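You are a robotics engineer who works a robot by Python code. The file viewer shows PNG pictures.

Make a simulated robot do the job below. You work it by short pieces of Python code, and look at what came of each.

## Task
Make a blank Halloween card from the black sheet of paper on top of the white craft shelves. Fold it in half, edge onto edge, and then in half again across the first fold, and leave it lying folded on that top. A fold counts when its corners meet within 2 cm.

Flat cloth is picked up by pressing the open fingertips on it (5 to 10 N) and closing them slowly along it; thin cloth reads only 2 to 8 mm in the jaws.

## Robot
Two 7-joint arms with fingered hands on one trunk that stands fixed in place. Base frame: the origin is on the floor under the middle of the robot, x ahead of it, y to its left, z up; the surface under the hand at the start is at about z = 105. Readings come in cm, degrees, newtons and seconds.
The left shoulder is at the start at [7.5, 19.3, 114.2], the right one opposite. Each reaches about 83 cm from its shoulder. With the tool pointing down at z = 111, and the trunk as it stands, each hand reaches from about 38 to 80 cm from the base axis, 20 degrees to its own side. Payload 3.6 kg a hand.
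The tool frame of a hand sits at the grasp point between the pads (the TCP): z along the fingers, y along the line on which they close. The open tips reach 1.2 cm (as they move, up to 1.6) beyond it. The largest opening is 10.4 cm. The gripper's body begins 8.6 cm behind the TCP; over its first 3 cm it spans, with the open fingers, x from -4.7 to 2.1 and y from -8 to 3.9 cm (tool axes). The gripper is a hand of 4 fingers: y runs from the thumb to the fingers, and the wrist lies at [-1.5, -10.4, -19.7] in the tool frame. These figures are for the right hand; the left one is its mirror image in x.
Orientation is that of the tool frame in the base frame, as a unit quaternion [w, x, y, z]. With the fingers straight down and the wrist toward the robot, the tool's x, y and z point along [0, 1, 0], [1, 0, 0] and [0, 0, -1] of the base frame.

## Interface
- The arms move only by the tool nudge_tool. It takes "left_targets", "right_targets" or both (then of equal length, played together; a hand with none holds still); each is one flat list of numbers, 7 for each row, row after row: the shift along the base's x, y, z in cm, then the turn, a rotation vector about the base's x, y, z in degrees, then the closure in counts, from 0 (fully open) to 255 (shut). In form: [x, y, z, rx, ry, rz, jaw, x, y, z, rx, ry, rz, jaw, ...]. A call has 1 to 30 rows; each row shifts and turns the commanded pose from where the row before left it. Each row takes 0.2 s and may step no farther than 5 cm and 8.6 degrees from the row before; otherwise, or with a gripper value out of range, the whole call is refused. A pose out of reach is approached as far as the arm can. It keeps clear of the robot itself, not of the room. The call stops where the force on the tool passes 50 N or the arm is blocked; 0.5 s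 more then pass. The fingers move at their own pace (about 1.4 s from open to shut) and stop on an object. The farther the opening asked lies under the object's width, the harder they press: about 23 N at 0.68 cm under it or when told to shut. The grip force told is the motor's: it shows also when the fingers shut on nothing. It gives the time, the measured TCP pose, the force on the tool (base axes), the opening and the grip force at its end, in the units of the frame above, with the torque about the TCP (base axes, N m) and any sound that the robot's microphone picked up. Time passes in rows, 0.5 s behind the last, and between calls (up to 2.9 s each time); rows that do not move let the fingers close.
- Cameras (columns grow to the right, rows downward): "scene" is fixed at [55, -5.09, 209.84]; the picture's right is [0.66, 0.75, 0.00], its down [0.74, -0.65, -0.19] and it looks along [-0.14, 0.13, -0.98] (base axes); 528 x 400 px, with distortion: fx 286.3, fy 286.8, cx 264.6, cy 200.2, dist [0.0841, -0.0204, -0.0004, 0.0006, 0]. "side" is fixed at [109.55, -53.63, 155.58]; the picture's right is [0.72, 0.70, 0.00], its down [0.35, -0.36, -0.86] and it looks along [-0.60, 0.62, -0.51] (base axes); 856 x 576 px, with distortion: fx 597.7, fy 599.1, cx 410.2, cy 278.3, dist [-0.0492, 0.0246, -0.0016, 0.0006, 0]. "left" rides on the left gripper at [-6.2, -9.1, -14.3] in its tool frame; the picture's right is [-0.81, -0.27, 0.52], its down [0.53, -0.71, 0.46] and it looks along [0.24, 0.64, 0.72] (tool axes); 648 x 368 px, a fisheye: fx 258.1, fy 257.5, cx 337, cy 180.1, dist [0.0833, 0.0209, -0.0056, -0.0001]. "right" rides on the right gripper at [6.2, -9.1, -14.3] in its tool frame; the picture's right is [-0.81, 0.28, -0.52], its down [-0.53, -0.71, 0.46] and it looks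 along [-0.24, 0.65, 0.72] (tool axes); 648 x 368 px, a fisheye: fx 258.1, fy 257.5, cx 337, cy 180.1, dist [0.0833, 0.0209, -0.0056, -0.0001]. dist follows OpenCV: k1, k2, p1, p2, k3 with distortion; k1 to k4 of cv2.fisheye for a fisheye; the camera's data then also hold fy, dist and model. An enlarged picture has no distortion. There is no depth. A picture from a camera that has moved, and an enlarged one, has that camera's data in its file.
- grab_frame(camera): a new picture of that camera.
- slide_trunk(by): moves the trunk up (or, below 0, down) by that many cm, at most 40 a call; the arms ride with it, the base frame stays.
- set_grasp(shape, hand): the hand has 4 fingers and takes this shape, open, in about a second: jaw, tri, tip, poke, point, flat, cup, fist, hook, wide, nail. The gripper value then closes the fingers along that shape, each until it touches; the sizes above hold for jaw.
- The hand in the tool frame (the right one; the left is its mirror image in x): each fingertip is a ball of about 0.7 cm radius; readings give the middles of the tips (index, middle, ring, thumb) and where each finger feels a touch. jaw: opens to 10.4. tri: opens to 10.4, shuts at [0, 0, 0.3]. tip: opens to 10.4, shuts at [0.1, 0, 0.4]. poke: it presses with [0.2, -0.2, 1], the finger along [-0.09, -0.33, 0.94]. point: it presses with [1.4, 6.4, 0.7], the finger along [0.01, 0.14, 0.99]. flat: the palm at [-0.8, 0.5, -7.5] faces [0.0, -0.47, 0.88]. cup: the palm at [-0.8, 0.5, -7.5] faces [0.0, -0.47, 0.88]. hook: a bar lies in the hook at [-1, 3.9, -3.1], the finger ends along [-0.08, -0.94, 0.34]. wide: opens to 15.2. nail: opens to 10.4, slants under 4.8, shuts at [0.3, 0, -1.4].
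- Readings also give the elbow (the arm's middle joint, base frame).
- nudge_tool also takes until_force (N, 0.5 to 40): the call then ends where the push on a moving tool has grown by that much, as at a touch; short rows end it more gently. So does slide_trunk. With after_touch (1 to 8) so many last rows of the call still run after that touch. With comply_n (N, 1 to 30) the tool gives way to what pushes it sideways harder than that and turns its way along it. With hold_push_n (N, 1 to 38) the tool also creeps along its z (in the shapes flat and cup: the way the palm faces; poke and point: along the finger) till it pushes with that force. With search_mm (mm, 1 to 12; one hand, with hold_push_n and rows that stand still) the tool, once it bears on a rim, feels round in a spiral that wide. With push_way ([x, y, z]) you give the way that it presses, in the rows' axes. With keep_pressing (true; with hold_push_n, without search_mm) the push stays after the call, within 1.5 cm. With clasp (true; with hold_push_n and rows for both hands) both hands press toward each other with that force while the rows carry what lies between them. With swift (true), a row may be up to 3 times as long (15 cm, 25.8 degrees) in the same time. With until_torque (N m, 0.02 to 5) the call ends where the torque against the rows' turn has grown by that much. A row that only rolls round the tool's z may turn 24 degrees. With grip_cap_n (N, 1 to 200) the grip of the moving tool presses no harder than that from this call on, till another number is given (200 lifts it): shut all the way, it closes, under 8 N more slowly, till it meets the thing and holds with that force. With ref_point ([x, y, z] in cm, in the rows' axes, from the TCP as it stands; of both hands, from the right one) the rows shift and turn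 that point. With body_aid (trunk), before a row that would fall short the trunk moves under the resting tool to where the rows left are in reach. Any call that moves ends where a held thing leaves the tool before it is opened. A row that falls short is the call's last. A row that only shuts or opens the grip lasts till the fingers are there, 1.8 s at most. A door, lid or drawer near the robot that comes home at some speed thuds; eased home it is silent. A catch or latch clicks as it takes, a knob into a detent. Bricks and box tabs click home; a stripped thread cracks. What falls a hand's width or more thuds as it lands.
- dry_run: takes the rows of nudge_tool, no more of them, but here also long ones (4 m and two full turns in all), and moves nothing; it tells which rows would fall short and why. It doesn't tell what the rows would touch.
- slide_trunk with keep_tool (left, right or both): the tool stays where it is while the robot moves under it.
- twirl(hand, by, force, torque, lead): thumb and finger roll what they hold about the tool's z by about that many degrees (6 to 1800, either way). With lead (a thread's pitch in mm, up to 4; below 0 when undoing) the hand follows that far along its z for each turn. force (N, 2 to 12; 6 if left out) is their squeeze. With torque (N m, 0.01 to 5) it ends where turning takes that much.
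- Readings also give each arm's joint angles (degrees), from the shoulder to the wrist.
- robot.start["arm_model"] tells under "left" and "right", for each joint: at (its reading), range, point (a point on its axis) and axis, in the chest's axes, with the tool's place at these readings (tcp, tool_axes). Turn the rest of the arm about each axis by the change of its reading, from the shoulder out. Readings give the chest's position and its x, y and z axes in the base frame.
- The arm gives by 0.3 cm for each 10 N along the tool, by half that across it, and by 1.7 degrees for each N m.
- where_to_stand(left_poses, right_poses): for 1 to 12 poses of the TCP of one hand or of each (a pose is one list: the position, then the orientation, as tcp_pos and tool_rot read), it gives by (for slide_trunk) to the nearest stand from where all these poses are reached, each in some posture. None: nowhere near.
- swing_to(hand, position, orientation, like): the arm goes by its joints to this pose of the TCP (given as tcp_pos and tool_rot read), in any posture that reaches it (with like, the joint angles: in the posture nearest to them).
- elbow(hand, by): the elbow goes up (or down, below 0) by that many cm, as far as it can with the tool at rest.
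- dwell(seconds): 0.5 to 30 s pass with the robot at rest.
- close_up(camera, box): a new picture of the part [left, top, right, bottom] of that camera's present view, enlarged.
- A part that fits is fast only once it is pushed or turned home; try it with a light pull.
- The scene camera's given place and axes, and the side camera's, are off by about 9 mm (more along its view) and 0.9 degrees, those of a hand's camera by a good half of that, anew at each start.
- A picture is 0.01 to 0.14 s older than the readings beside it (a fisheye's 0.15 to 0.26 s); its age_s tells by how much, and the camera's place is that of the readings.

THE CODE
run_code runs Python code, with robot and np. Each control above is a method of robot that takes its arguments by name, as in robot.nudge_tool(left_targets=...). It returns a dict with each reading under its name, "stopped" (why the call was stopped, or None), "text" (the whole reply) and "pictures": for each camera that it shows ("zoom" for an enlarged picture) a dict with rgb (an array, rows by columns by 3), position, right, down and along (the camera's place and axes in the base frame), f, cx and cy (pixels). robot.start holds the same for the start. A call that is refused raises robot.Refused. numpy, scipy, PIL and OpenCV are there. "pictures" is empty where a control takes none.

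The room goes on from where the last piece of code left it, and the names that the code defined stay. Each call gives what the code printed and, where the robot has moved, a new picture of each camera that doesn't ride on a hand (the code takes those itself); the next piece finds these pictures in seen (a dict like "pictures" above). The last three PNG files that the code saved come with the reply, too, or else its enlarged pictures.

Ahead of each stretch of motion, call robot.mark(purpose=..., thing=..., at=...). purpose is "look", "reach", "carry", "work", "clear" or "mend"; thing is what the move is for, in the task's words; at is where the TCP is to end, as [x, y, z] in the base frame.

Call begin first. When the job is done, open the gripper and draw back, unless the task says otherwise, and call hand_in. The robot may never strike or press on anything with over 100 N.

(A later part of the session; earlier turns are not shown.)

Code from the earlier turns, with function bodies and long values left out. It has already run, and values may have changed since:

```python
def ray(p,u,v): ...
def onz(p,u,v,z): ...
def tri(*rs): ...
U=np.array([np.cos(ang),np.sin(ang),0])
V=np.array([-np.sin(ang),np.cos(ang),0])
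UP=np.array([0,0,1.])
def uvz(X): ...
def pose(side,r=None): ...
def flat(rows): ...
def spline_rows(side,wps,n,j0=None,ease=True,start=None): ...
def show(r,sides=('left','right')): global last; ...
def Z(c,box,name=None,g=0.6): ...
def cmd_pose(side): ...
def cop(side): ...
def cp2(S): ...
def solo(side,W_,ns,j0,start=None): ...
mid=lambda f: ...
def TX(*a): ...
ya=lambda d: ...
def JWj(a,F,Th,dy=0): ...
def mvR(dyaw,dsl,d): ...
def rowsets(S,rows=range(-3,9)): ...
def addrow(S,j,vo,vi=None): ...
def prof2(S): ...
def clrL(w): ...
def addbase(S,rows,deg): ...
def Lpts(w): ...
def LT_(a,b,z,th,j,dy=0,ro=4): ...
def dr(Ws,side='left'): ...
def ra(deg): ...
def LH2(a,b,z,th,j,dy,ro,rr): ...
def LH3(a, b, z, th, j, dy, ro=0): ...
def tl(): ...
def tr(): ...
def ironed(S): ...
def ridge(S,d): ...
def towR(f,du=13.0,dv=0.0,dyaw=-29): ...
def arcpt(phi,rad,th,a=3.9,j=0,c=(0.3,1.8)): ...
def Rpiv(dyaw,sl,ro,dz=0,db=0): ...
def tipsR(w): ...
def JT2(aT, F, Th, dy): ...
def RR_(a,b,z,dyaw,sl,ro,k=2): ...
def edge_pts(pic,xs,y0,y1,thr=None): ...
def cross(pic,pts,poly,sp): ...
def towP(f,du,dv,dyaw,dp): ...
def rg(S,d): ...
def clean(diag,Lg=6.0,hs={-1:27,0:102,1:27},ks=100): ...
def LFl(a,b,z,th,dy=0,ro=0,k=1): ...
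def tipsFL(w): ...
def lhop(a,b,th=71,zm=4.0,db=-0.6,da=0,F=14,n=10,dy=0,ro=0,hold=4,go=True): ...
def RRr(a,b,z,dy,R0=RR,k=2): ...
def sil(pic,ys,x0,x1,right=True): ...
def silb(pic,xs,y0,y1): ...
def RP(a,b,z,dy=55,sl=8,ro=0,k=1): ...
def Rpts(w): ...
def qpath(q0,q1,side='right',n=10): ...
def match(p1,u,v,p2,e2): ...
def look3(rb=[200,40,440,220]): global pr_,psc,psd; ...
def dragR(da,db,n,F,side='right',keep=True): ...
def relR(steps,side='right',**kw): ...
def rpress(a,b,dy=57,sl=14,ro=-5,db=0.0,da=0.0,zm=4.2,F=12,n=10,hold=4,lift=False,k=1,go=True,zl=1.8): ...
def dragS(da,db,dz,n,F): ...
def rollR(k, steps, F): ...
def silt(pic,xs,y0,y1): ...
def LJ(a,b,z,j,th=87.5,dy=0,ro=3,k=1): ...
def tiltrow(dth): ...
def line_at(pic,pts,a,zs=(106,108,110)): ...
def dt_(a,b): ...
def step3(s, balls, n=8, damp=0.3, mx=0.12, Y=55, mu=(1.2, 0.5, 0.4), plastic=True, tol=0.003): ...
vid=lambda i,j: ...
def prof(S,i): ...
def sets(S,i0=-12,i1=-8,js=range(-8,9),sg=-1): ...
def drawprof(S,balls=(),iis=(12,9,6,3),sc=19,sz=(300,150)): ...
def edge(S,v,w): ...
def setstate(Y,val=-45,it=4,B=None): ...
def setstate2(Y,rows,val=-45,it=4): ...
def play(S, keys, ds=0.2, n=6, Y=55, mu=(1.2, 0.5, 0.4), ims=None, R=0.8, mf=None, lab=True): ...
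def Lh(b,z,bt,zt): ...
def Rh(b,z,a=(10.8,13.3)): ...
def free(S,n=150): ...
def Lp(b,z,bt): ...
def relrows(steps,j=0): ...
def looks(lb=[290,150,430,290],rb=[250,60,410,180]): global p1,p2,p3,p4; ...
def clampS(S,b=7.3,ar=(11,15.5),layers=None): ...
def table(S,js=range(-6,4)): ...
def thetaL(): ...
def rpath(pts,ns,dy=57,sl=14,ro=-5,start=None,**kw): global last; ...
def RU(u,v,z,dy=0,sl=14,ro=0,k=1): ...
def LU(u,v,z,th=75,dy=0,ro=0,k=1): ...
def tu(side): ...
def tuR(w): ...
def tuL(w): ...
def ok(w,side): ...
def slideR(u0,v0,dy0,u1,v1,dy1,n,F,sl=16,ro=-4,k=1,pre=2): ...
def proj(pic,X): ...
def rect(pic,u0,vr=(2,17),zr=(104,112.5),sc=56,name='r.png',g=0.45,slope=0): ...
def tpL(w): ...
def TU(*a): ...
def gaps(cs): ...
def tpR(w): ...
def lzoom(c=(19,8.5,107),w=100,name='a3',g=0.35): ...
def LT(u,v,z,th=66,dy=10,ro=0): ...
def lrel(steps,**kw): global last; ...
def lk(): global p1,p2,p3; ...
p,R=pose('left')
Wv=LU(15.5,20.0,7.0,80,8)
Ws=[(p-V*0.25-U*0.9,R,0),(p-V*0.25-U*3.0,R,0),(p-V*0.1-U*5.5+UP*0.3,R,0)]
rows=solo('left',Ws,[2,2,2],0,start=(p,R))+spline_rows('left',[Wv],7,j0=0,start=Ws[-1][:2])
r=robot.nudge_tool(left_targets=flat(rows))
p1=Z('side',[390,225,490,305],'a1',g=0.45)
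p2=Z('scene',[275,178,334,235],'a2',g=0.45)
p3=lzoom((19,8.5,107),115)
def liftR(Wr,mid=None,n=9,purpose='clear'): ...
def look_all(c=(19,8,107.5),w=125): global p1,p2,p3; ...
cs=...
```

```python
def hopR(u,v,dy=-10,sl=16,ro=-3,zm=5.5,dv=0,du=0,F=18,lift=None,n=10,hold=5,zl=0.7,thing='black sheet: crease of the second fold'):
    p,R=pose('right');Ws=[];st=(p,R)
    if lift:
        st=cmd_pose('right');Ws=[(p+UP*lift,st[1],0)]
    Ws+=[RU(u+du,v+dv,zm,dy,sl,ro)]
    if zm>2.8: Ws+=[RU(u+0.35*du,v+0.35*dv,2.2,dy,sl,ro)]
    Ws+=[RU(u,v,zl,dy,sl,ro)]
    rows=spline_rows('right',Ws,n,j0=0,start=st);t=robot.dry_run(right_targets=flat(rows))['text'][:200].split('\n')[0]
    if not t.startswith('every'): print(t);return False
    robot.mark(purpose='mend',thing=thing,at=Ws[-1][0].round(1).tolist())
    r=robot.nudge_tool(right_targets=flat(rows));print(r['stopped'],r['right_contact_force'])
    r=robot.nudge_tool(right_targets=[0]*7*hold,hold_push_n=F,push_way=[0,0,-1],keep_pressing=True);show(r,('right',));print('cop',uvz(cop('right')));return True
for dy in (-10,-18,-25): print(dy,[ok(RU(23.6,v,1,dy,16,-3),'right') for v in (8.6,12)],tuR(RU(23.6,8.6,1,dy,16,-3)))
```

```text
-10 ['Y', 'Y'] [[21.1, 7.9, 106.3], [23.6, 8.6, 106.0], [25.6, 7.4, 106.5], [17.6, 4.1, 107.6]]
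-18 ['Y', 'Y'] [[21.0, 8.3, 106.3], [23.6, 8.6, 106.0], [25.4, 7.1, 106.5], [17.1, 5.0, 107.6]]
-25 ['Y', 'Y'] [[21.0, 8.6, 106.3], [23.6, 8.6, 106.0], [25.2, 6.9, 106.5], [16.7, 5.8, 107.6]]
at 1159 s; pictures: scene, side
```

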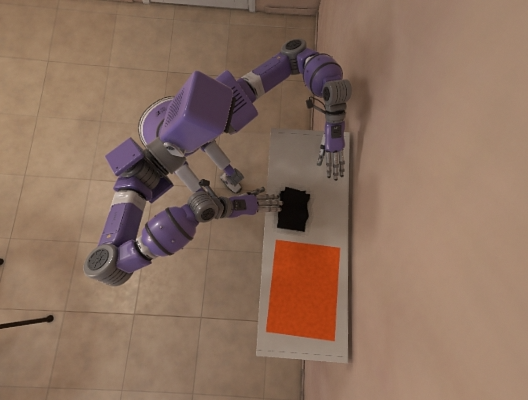

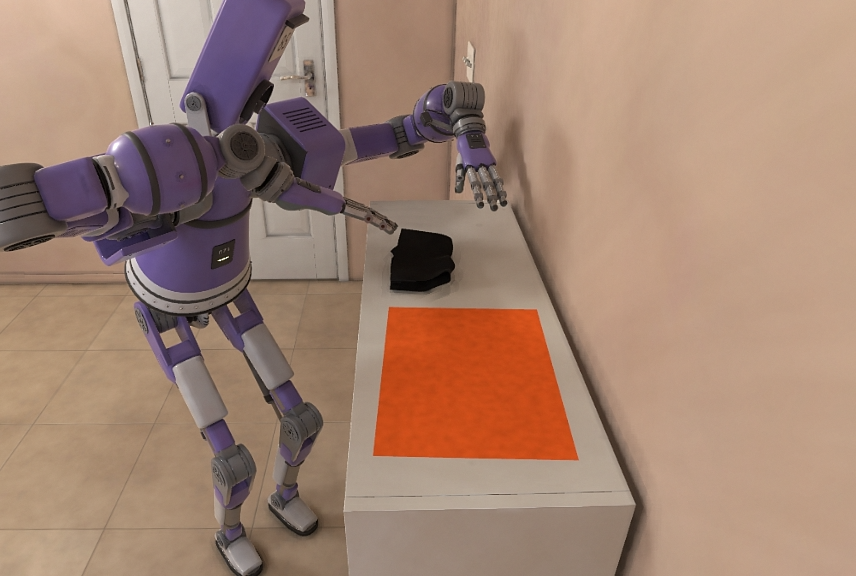

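```python
PH=dict(dy=-22,sl=16,ro=-5)
hopR(23.9,8.7,zm=6.0,n=15,F=16,**PH);look_all(w=110)
```

```text
None [-1.2, 1.2, 2.4]
t 1164.5 stopped None
right tcp uvz [ 19.76  -0.23 100.86] F [-0.9, -0.9, 12.5] T [0.53, -1.02, 0.05] gap 0.0 grip 0.0 q [142.9, 8.3, -100.3, 128.1, 51.9, -79.6, 100.2] elbow [ 39.24 -27.24 126.11]
   tips [[21.4, 8.59, 105.71], [23.84, 8.76, 105.75], [25.45, 7.13, 105.83], [17.03, 5.35, 106.44]]
  | left_mean force: [0.08, 0.01, 0.09]
  | right_mean force: [-0.72, -0.64, 7.82]
  | right_still pressing with: 16
  | right joints allow a turn about the tool's z of: [90.0, -240.0]
  | chest position: [5.53, -0.16, 115.31]
cop [ 22.86   7.99 105.05]
at 1165 s; pictures: scene, side, a1.png, a2.png, a3.png
```

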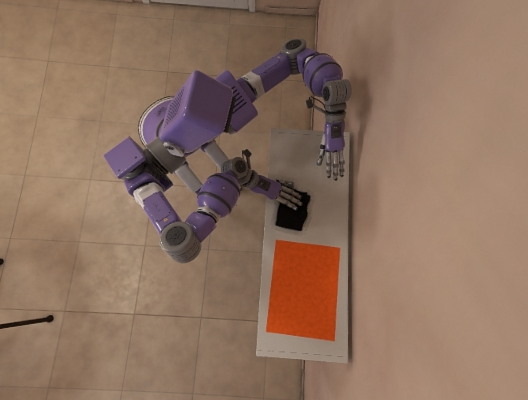

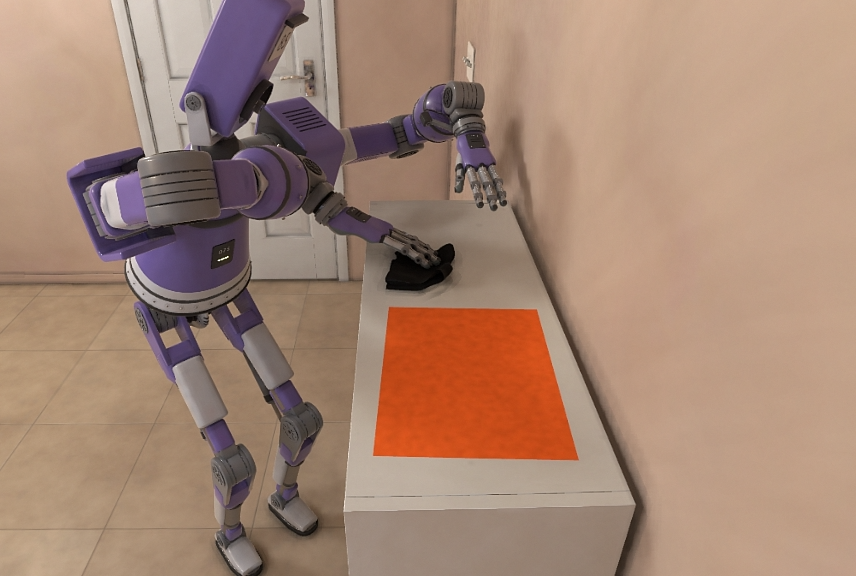

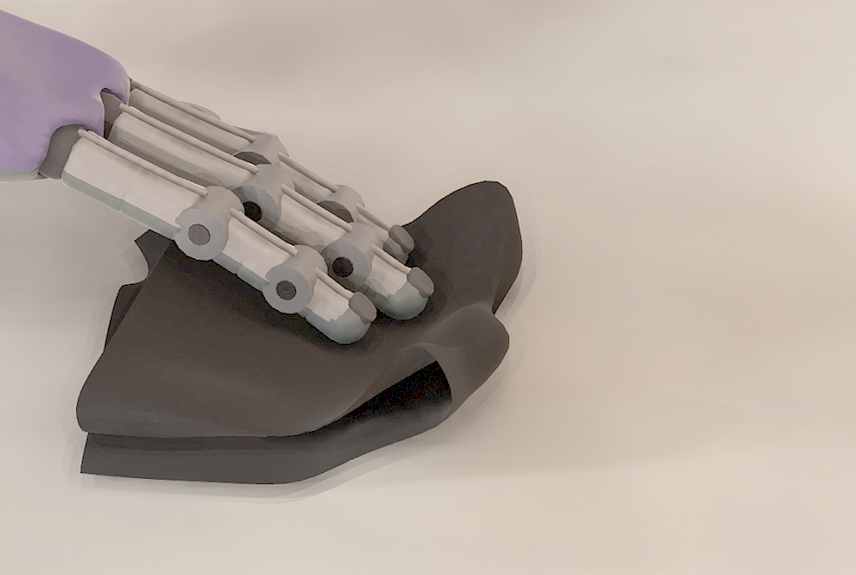

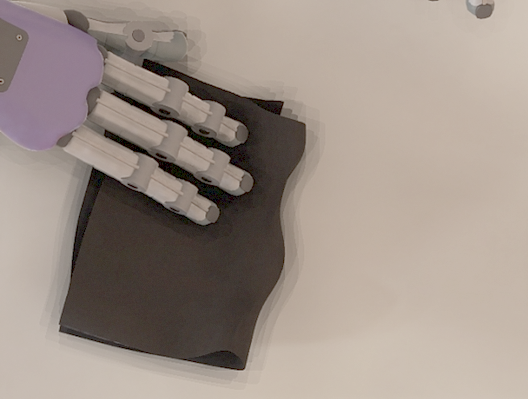

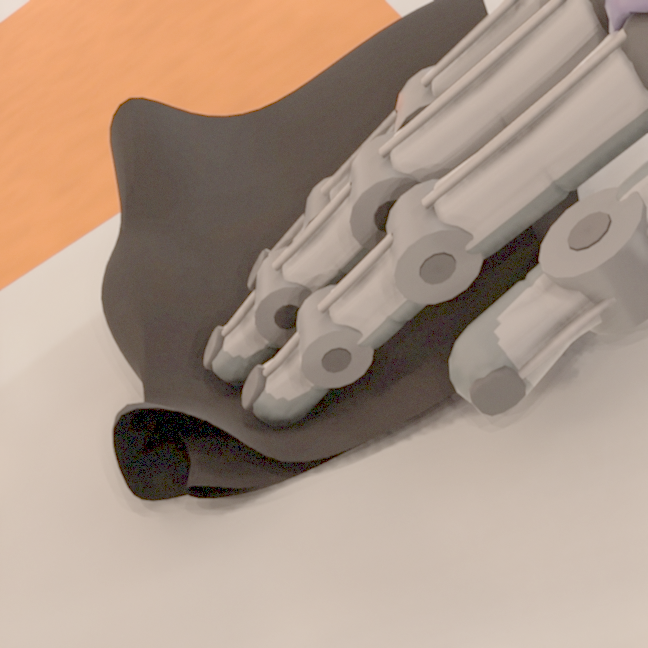

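```python
robot.mark(purpose='mend',thing='black sheet: slide the card back from the edge',at=RU(22.5,11.5,1,-10,16,-5)[0].round(1).tolist())
r=slideR(23.85,8.75,-22,22.5,11.5,-10,6,12,sl=16,ro=-5,pre=0)
PH=dict(dy=-10,sl=16,ro=-5);print(tu('right'))
look_all(c=(19,11,107),w=110)
```

```text
every row is in reach
right fingertips at the last pose, as now bent (base frame
t 1166.6 stopped None
right tcp uvz [ 20.5    1.83 101.16] F [0.7, -2.3, 12.9] T [0.85, -0.99, -0.25] gap 9.61 grip 0.0 q [140.9, 13.2, -100.6, 125.3, 49.1, -67.5, 87.1] elbow [ 41.16 -29.3  125.24]
   tips [[20.31, 10.55, 105.72], [22.74, 11.25, 105.57], [24.83, 10.05, 106.19], [16.71, 6.76, 106.73]]
  | right_still pressing with: 12
  | right joints allow a turn about the tool's z of: [110.0, -40.0]
  | chest position: [5.54, -0.18, 115.31]
[[20.3, 10.6, 105.7], [22.7, 11.3, 105.6], [24.8, 10.0, 106.2], [16.7, 6.8, 106.7]]
at 1167 s; pictures: scene, side, a1.png, a2.png, a3.png
```

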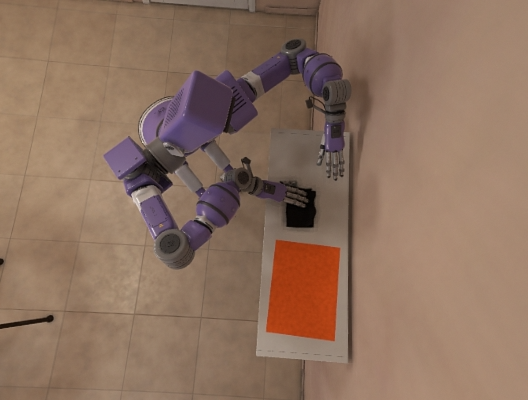

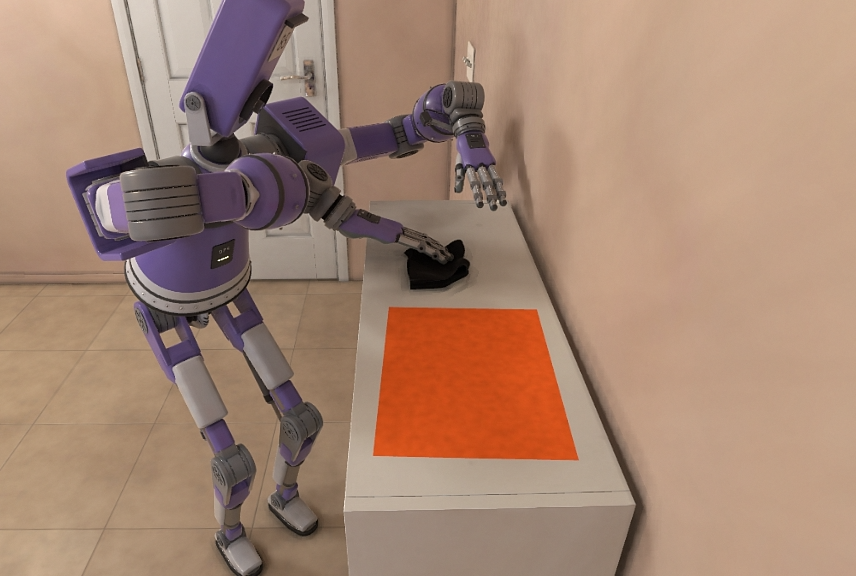

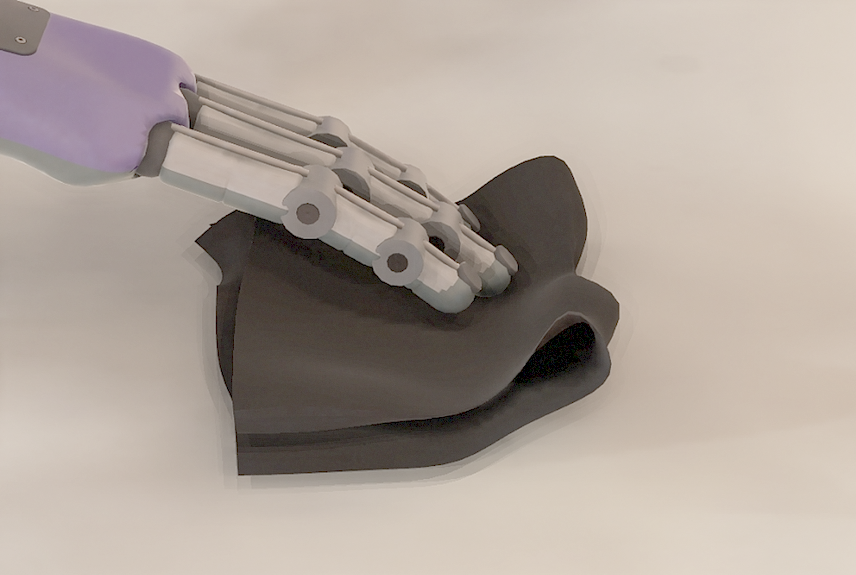

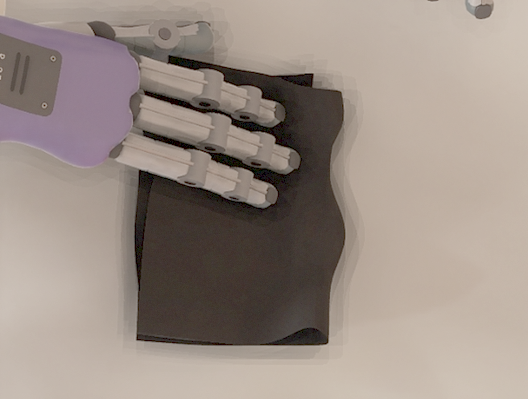

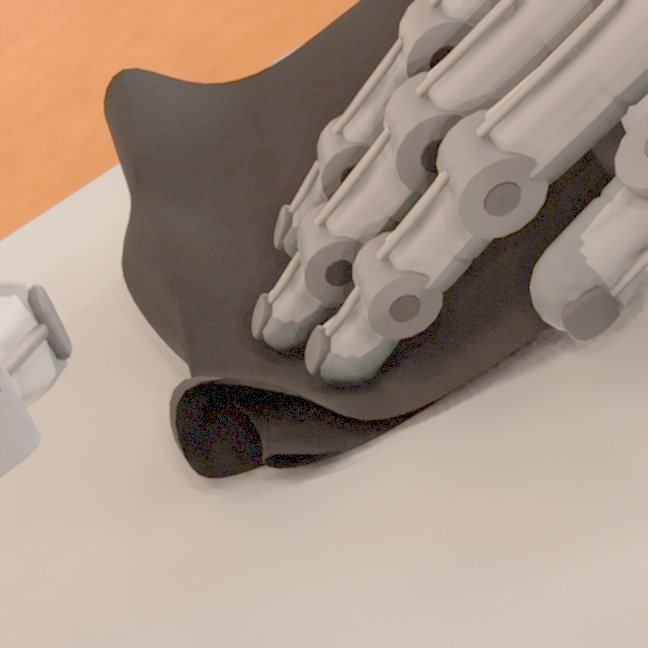

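```python
print(uvz(onz(p2,168,56,105.5)))
hopR(22.6,12.7,dy=-14,sl=16,ro=-5,zm=2.7,lift=1.9,n=8,F=16);look_all(c=(19,11,107),w=110)
```

```text
[ 17.35   5.1  105.5 ]
None [0.0, -0.2, 1.6]
t 1170.2 stopped None
right tcp uvz [ 19.74   3.01 101.26] F [0.3, 0.0, 12.6] T [0.65, -1.01, -0.09] gap 0.0 grip 0.0 q [142.0, 8.8, -99.5, 119.9, 55.4, -69.2, 86.8] elbow [ 39.71 -27.54 125.53]
   tips [[20.1, 12.15, 105.75], [22.61, 12.77, 105.66], [24.43, 11.29, 105.95], [16.32, 8.43, 106.62]]
  | left_mean force: [-0.03, -0.02, 0.27]
  | right_mean force: [-0.62, -0.85, 8.21]
  | right_still pressing with: 16
  | right joints allow a turn about the tool's z of: [100.0, -170.0]
  | chest position: [5.77, -0.04, 115.35]
cop [ 22.2   12.3  105.05]
at 1170 s; pictures: scene, side, a1.png, a2.png, a3.png
```

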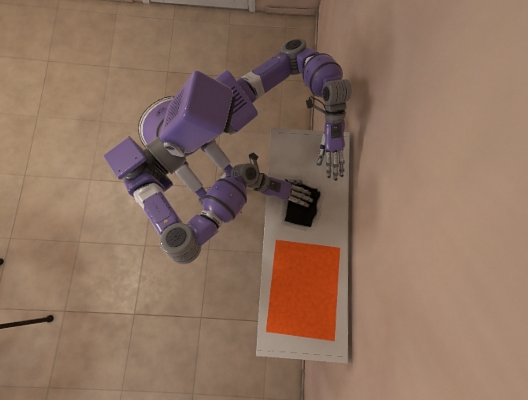

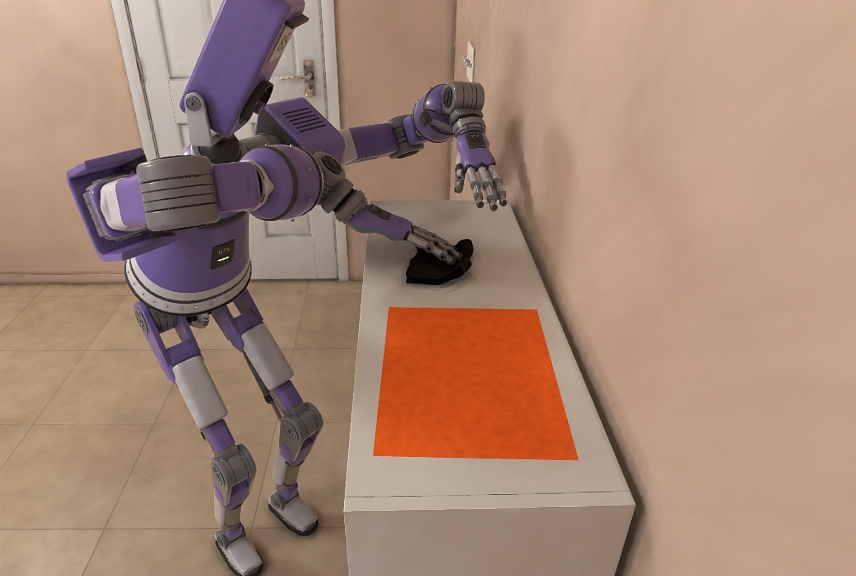

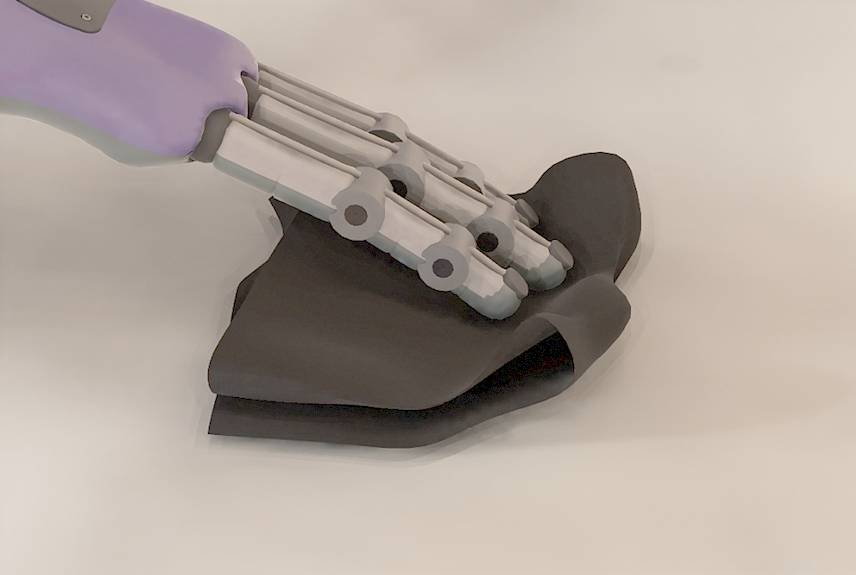

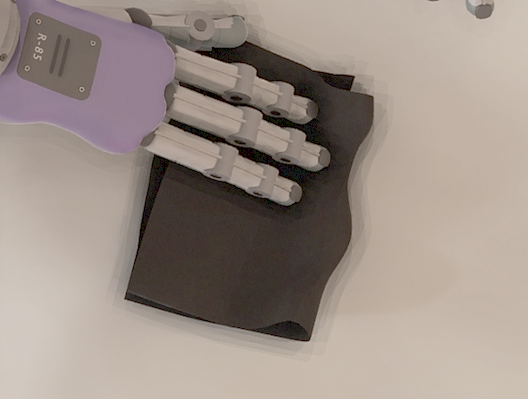

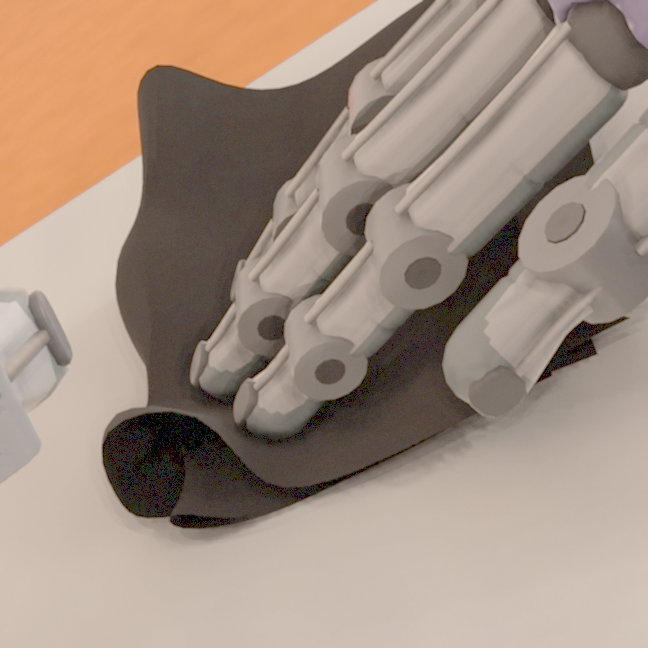

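```python
p,R=pose('right');pc,Rc=cmd_pose('right')
Ws=[(p+UP*2.0,Rc,0),RU(22.6,12.9,6.0,-18,18,-5)]
rows=spline_rows('right',Ws,6,j0=0,start=(pc,Rc))
r=robot.nudge_tool(right_targets=flat(rows));show(r,('right',));look_all(c=(18,10.5,107),w=115);I=rect(p3,18.5,vr=(3,18),name='r.png',g=0.55,slope=0.15)
```

```text
t 1171.9 stopped None
right tcp uvz [ 18.79   3.22 107.71] F [0.7, 0.4, 0.3] T [0.01, -0.01, -0.01] gap 9.58 grip 0.1 q [149.3, 6.2, -92.2, 111.9, 72.5, -74.3, 80.0] elbow [ 37.09 -27.37 129.32]
   tips [[19.98, 12.5, 111.19], [22.43, 12.74, 110.75], [24.2, 11.28, 111.49], [15.87, 9.3, 112.62]]
  | right joints allow a turn about the tool's z of: [100.0, -150.0]
  | chest position: [5.84, 0.02, 115.11]
at 1172 s; pictures: scene, side, a2.png, a3.png, r.png
```

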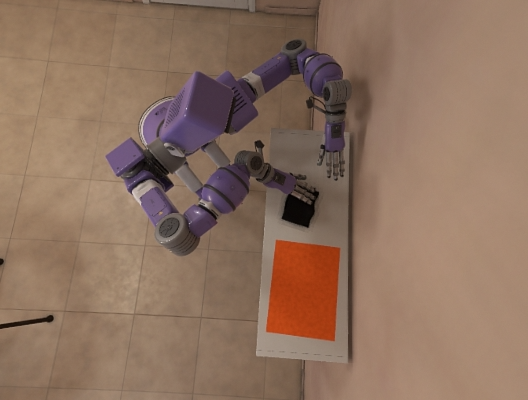

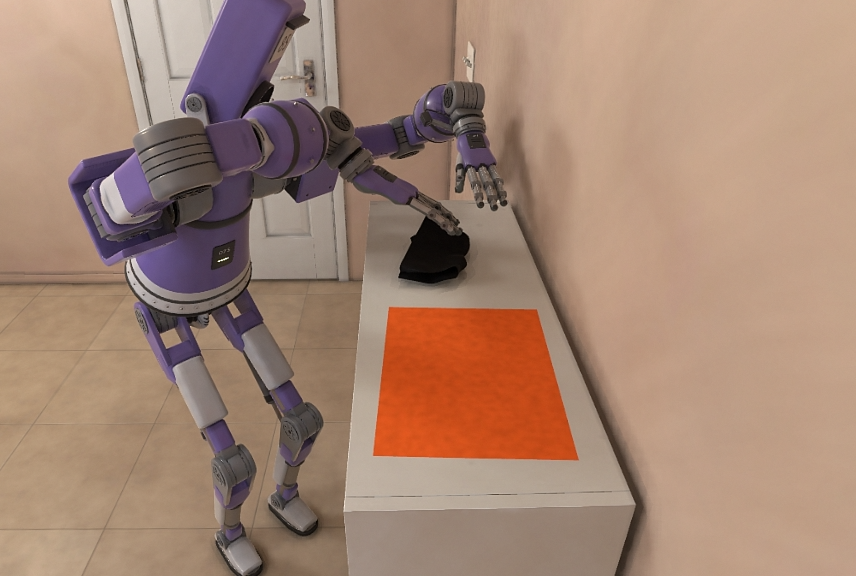

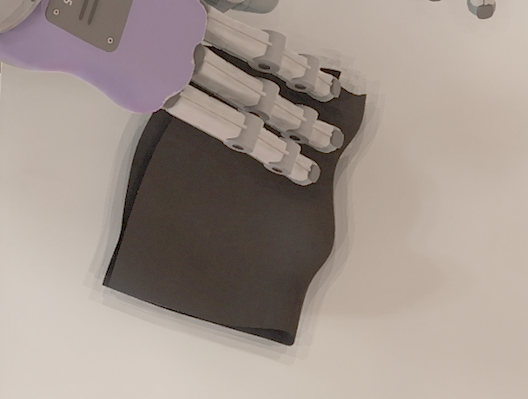

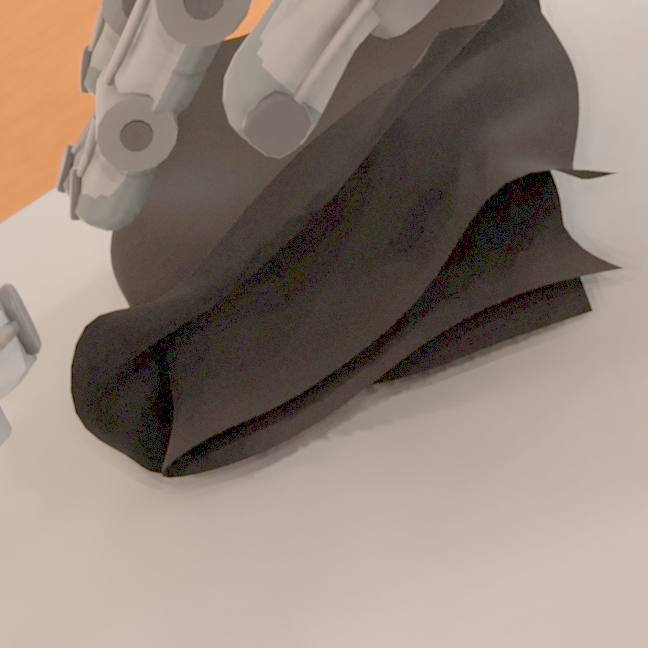

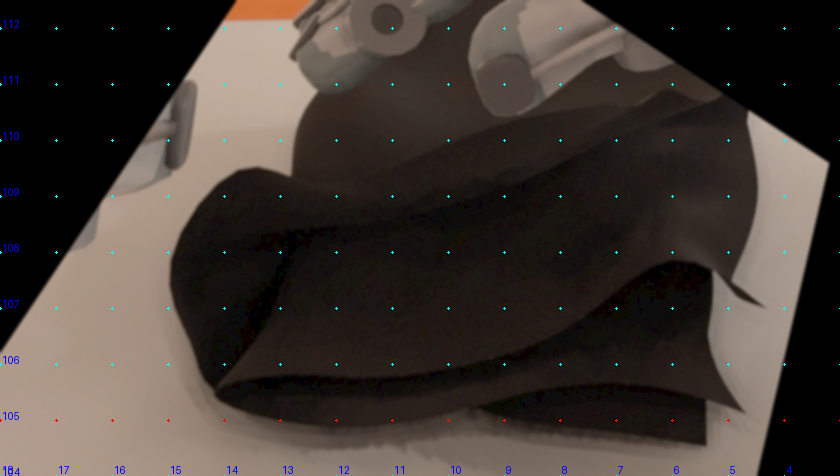

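```python
Wr=RU(25,0.5,9.5,8,18,-3)
Ws=[RU(23,9,9,-10,18,-5),Wr]
rows=spline_rows('right',Ws,8,j0=0);print(robot.dry_run(right_targets=flat(rows))['text'][:60])
robot.mark(purpose='mend',thing='black sheet: hold the front edges',at=Wr[0].round(1).tolist())
r=robot.nudge_tool(right_targets=flat(rows));show(r,('right',))
p1=Z('side',[385,205,495,295],'a1',g=0.45);p2=Z('scene',[275,170,334,230],'a2',g=0.45);p3=lzoom((17.5,9.5,108),135)
```

```text
every row is in reach
right fingertips at the last pose, as 
t 1174.0 stopped None
right tcp uvz [ 25.79  -9.68 110.63] F [0.2, 0.3, -0.6] T [0.04, 0.0, 0.0] gap 9.58 grip 0.0 q [145.4, 45.0, -83.9, 133.6, 88.0, -57.8, 41.3] elbow [ 46.59 -45.71 124.41]
   tips [[23.03, -0.97, 114.69], [25.16, 0.17, 114.02], [27.38, -0.26, 114.8], [20.79, -5.71, 116.01]]
  | right joints allow a turn about the tool's z of: [140.0, -210.0]
  | chest position: [5.9, 0.09, 115.04]
at 1174 s; pictures: scene, side, a1.png, a2.png, a3.png
```

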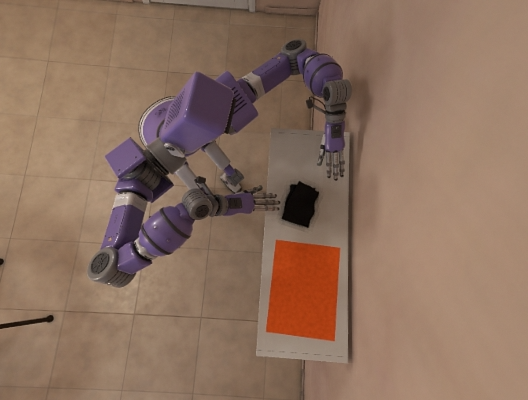

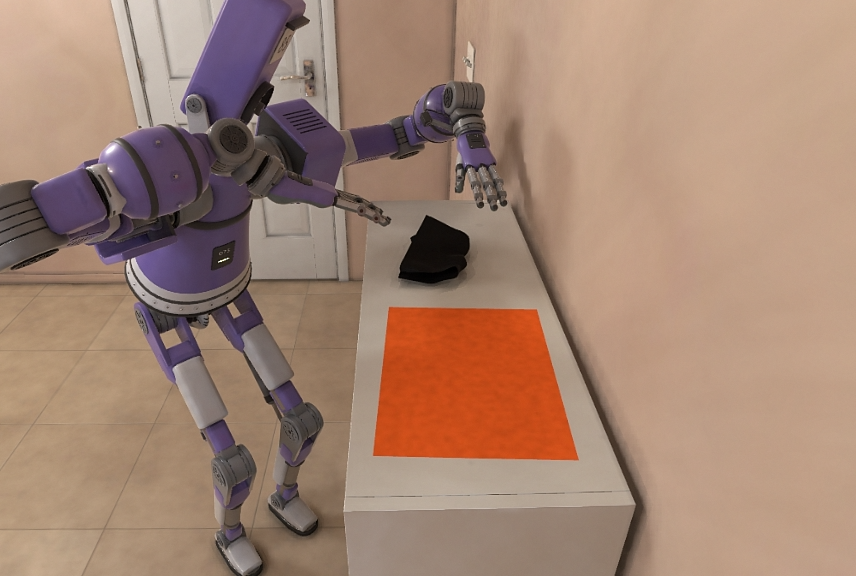

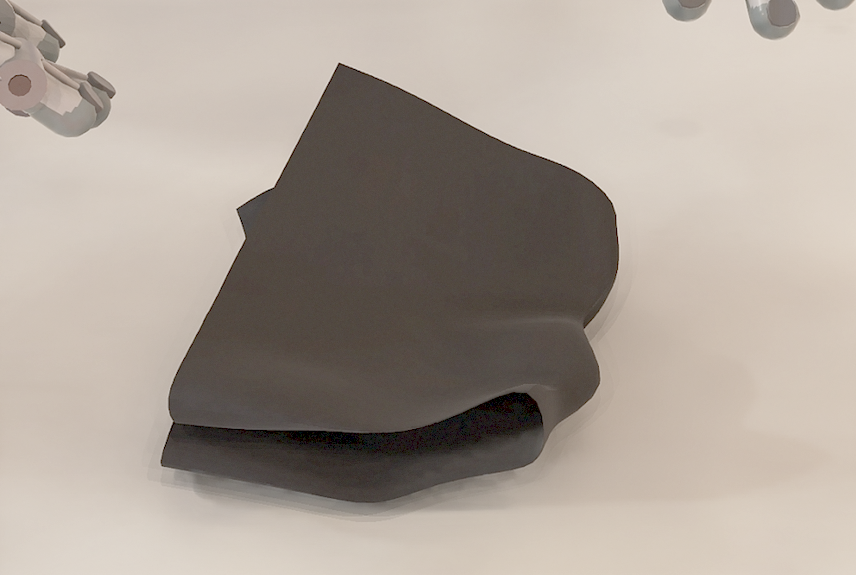

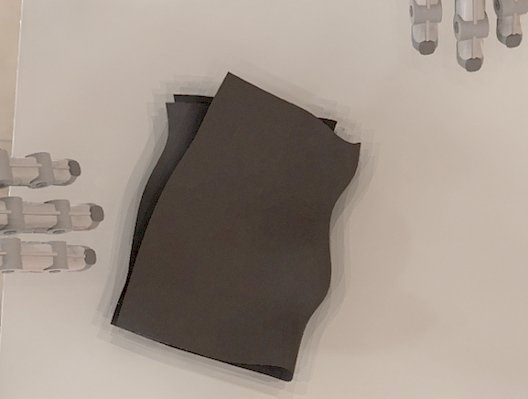

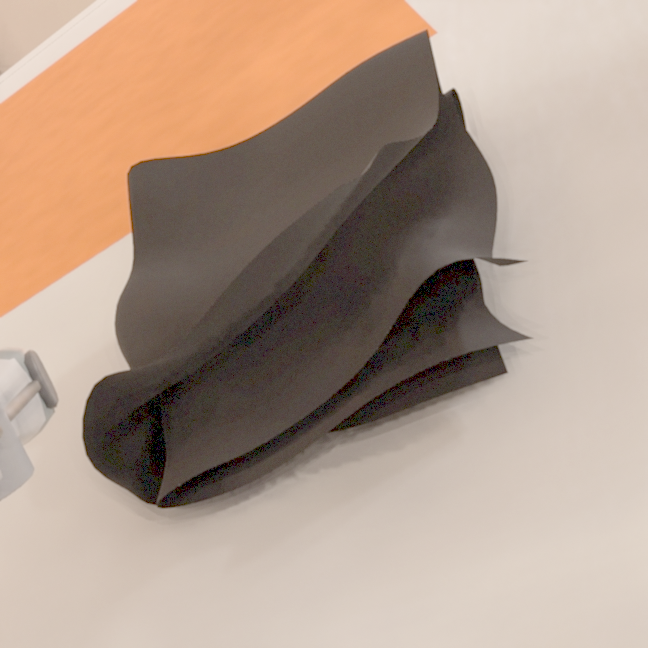

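```python
cs={'D':TU((p3,384,143),(p2,229,71),(p1,339,63)),'A':TU((p3,527,261),(p2,166,103),(p1,236,209)),'B':TU((p3,533,338),(p2,174,95)),'C':(uvz(onz(p3,508,372,105.05)).round(2),0)}
for k,v in cs.items(): print(k,v)
print('M1',TU((p1,171,422),(p2,115,326)),'M2',TU((p1,161,465),(p2,110,323)),'K',TU((p1,540,455),(p2,292,381)),'Hup',TU((p3,83,430),(p2,361,143)),'Hi',TU((p3,158,503),(p2,336,121)))
for uv in ((361,143),(355,175),(340,197),(331,220),(331,260),(326,295),(308,320),(297,360)): print(uvz(onz(p2,*uv,107.3)).round(1),end=' ')
e2=silt(p2,range(232,360,2),60,160)
for uv in ((355,190),(300,265),(240,335),(190,358),(150,368),(105,378),(88,405)):
    es=[(lambda q:(q[1][0],q[0]))(tri(ray(p3,*uv),ray(p2,u2,v2))) for u2,v2 in e2];es.sort(key=lambda q:q[0]);print(uv,uvz(es[0][1]).round(1),round(es[0][0],2))
```

```text
D (array([ 16.8 ,   7.07, 111.51]), array([0.82, 0.46, 0.39]))
A (array([ 17.54,   4.47, 107.2 ]), array([0.14, 0.13, 0.01]))
B (array([ 16.77,   5.  , 105.9 ]), array([0.13, 0.13]))
C (array([ 17.27,   5.44, 105.05]), 0)
M1 (array([ 29.9 ,   2.  , 107.33]), array([0.01, 0.01])) M2 (array([ 29.56,   1.77, 105.87]), array([0.02, 0.02])) K (array([ 32.6 ,  11.27, 107.59]), array([0.11, 0.11])) Hup (array([ 19.82,  14.84, 108.38]), array([0.15, 0.15])) Hi (array([ 18.15,  13.94, 106.33]), array([0.06, 0.06]))
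[ 19.6  15.2 107.3] [ 21.3  14.8 107.3] [ 22.6  14.  107.3] [ 23.8  13.5 107.3] [ 26.   13.5 107.3] [ 27.9  13.3 107.3] [ 29.3  12.3 107.3] [ 31.5  11.7 107.3] (355, 190) [ 16.8   7.4 111.1] 0.36
(300, 265) [ 16.9   8.5 110.3] 0.02
(240, 335) [ 17.5  10.2 109.4] 0.0
(190, 358) [ 18.   11.4 109.4] 0.01
(150, 368) [ 18.5  12.3 109.4] 0.0
(105, 378) [ 18.8  13.3 109.7] 0.01
(88, 405) [ 19.8  14.2 108.9] 0.0
at 1174 s; pictures: none, as the robot has not moved
```

```python
def LR(u,v,z,th=67,dy=-15,ro=0): return LU(u,v,z,th,dy,ro,2)
Ws=[LR(21,15.5,9.0,74,-5),LR(24.9,12.2,7.6,68),LR(24.9,12.2,5.2,67),LR(24.8,11.8,2.8,67)];We=LR(24.75,11.55,0.9,67.5)
print(tuL(We),tpL(We),dr(Ws+[We]))
rows=spline_rows('left',Ws,16,j0=0);t=robot.dry_run(left_targets=flat(rows))['text'][:60];print(t)
robot.mark(purpose='mend',thing='black sheet: crease of the second fold',at=We[0].round(1).tolist())
if t.startswith('every'): r=robot.nudge_tool(left_targets=flat(rows));show(r,('left',))
p1=Z('side',[385,205,495,295],'a1',g=0.45);p2=Z('scene',[275,170,334,230],'a2',g=0.45);p4=Z('right',[215,60,375,200],'a4',g=0.4)
```

```text
[[23.5, 7.4, 106.0], [25.2, 9.3, 105.8], [24.7, 11.5, 105.9], [18.4, 5.7, 106.5]] {'wrist': [-0.0, 16.4, 114.2], 'cam': [1.2, 8.1, 109.7], 'body': [17.7, 15.0, 109.4], 'thenar': [7.4, 9.8, 106.3]} every row is in reach
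every row is in reach
left fingertips at the last pose, as n
t 1178.0 stopped None
left tcp uvz [ 16.02  10.65 101.89] F [0.4, 0.0, 1.0] T [-0.01, 0.0, 0.02] gap 9.6 grip 0.1 q [-6.1, 92.0, 39.3, 119.9, 128.9, -41.0, -43.2] elbow [-27.81   8.07 114.9 ]
   tips [[23.4, 7.44, 107.82], [25.0, 9.26, 107.77], [24.6, 11.51, 107.83], [18.29, 5.78, 108.44]]
  | left joints allow a turn about the tool's z of: [160.0, -200.0]
  | chest position: [5.9, 0.1, 115.04]
at 1178 s; pictures: scene, side, a1.png, a2.png, a4.png
```

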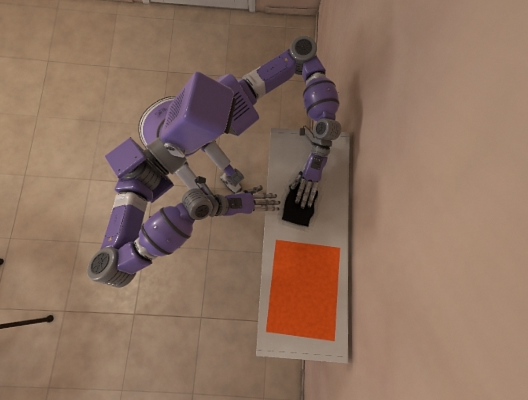

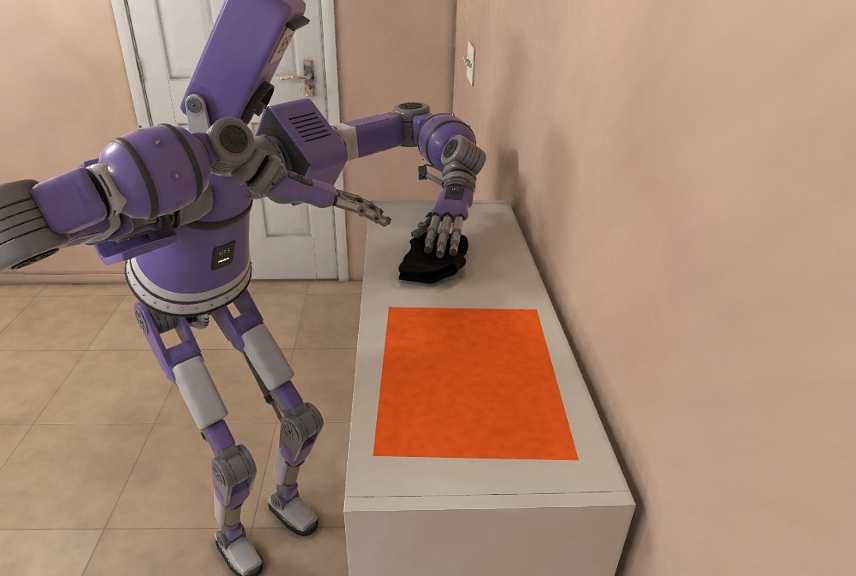

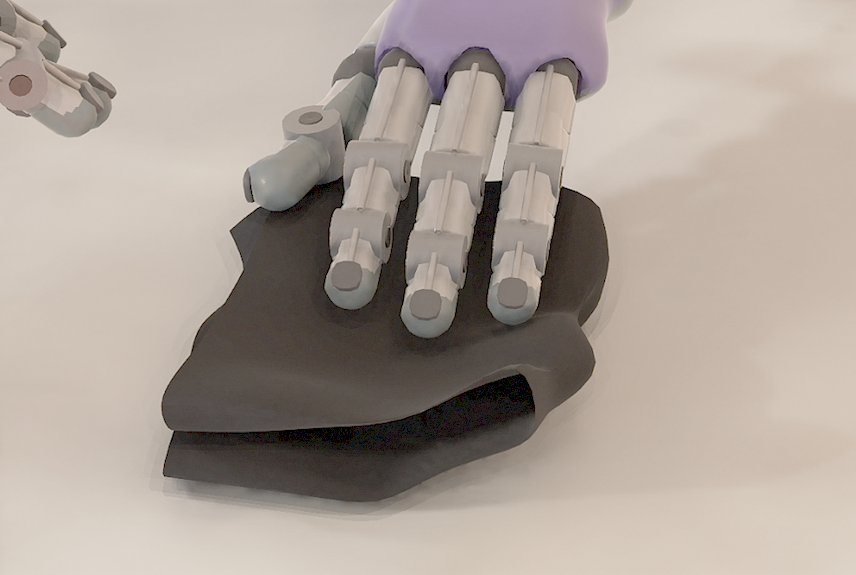

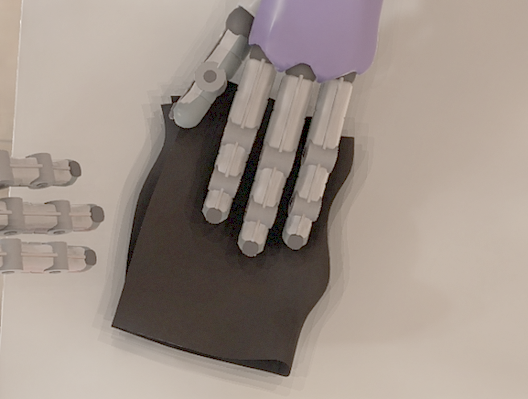

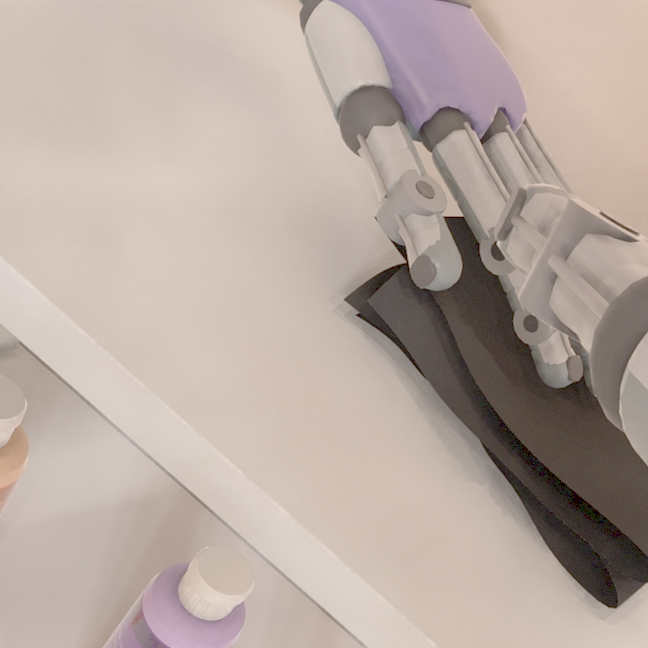

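```python
import inspect
print(tu('left')); print(tu('right'))
```

```text
[[23.4, 7.4, 107.8], [25.0, 9.3, 107.8], [24.6, 11.5, 107.8], [18.3, 5.8, 108.4]]
[[23.1, -1.0, 114.7], [25.2, 0.2, 114.0], [27.4, -0.3, 114.8], [20.8, -5.7, 116.1]]
at 1178 s; pictures: none, as the robot has not moved
```

```python
look_all()
```

```text
at 1178 s; pictures: a1.png, a2.png, a3.png
```

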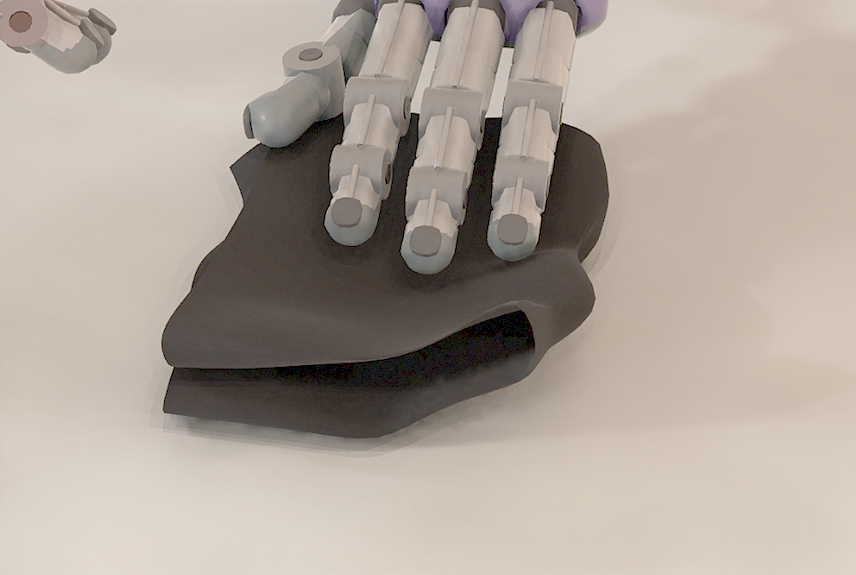

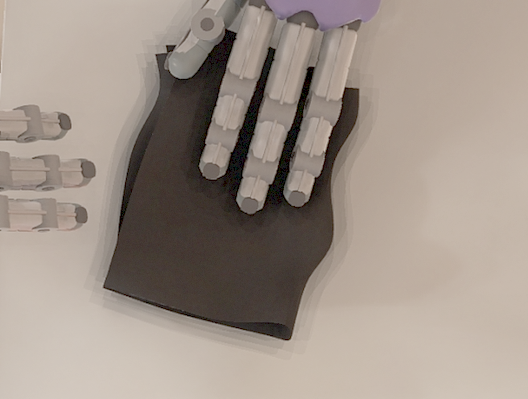

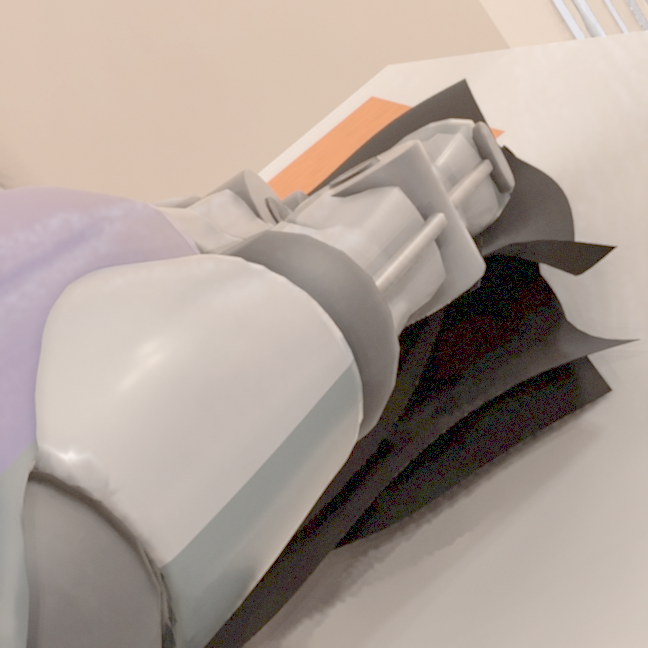

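```python
Ws=[LR(24.75,11.55,0.9,67.5)]
rows=solo('left',Ws,[6],0,start=LR(24.8,11.8,2.8,67)[:2])
print(robot.dry_run(left_targets=flat(rows))['text'][:100])
robot.mark(purpose='mend',thing='black sheet: crease of the second fold',at=Ws[-1][0].round(1).tolist())
r=robot.nudge_tool(left_targets=flat(rows));show(r,('left',));print(tu('left'))
look_all()
```

```text
every row is in reach
left fingertips at the last pose, as now bent (base frame): [[48.2, 15.1, 105.
t 1179.7 stopped None
left tcp uvz [ 16.15  10.33 100.14] F [-0.6, 1.3, 3.1] T [-0.14, -0.11, 0.06] gap 0.0 grip 0.0 q [-7.5, 91.7, 37.6, 120.6, 128.4, -38.6, -44.9] elbow [-27.59   7.88 114.38]
   tips [[23.45, 7.1, 106.09], [25.13, 8.97, 106.01], [24.92, 11.42, 106.41], [18.44, 5.45, 106.68]]
  | left joints allow a turn about the tool's z of: [160.0, -200.0]
  | chest position: [5.88, 0.1, 115.04]
[[23.4, 7.1, 106.1], [25.1, 9.0, 106.0], [24.9, 11.4, 106.4], [18.4, 5.5, 106.7]]
at 1180 s; pictures: scene, side, a1.png, a2.png, a3.png
```

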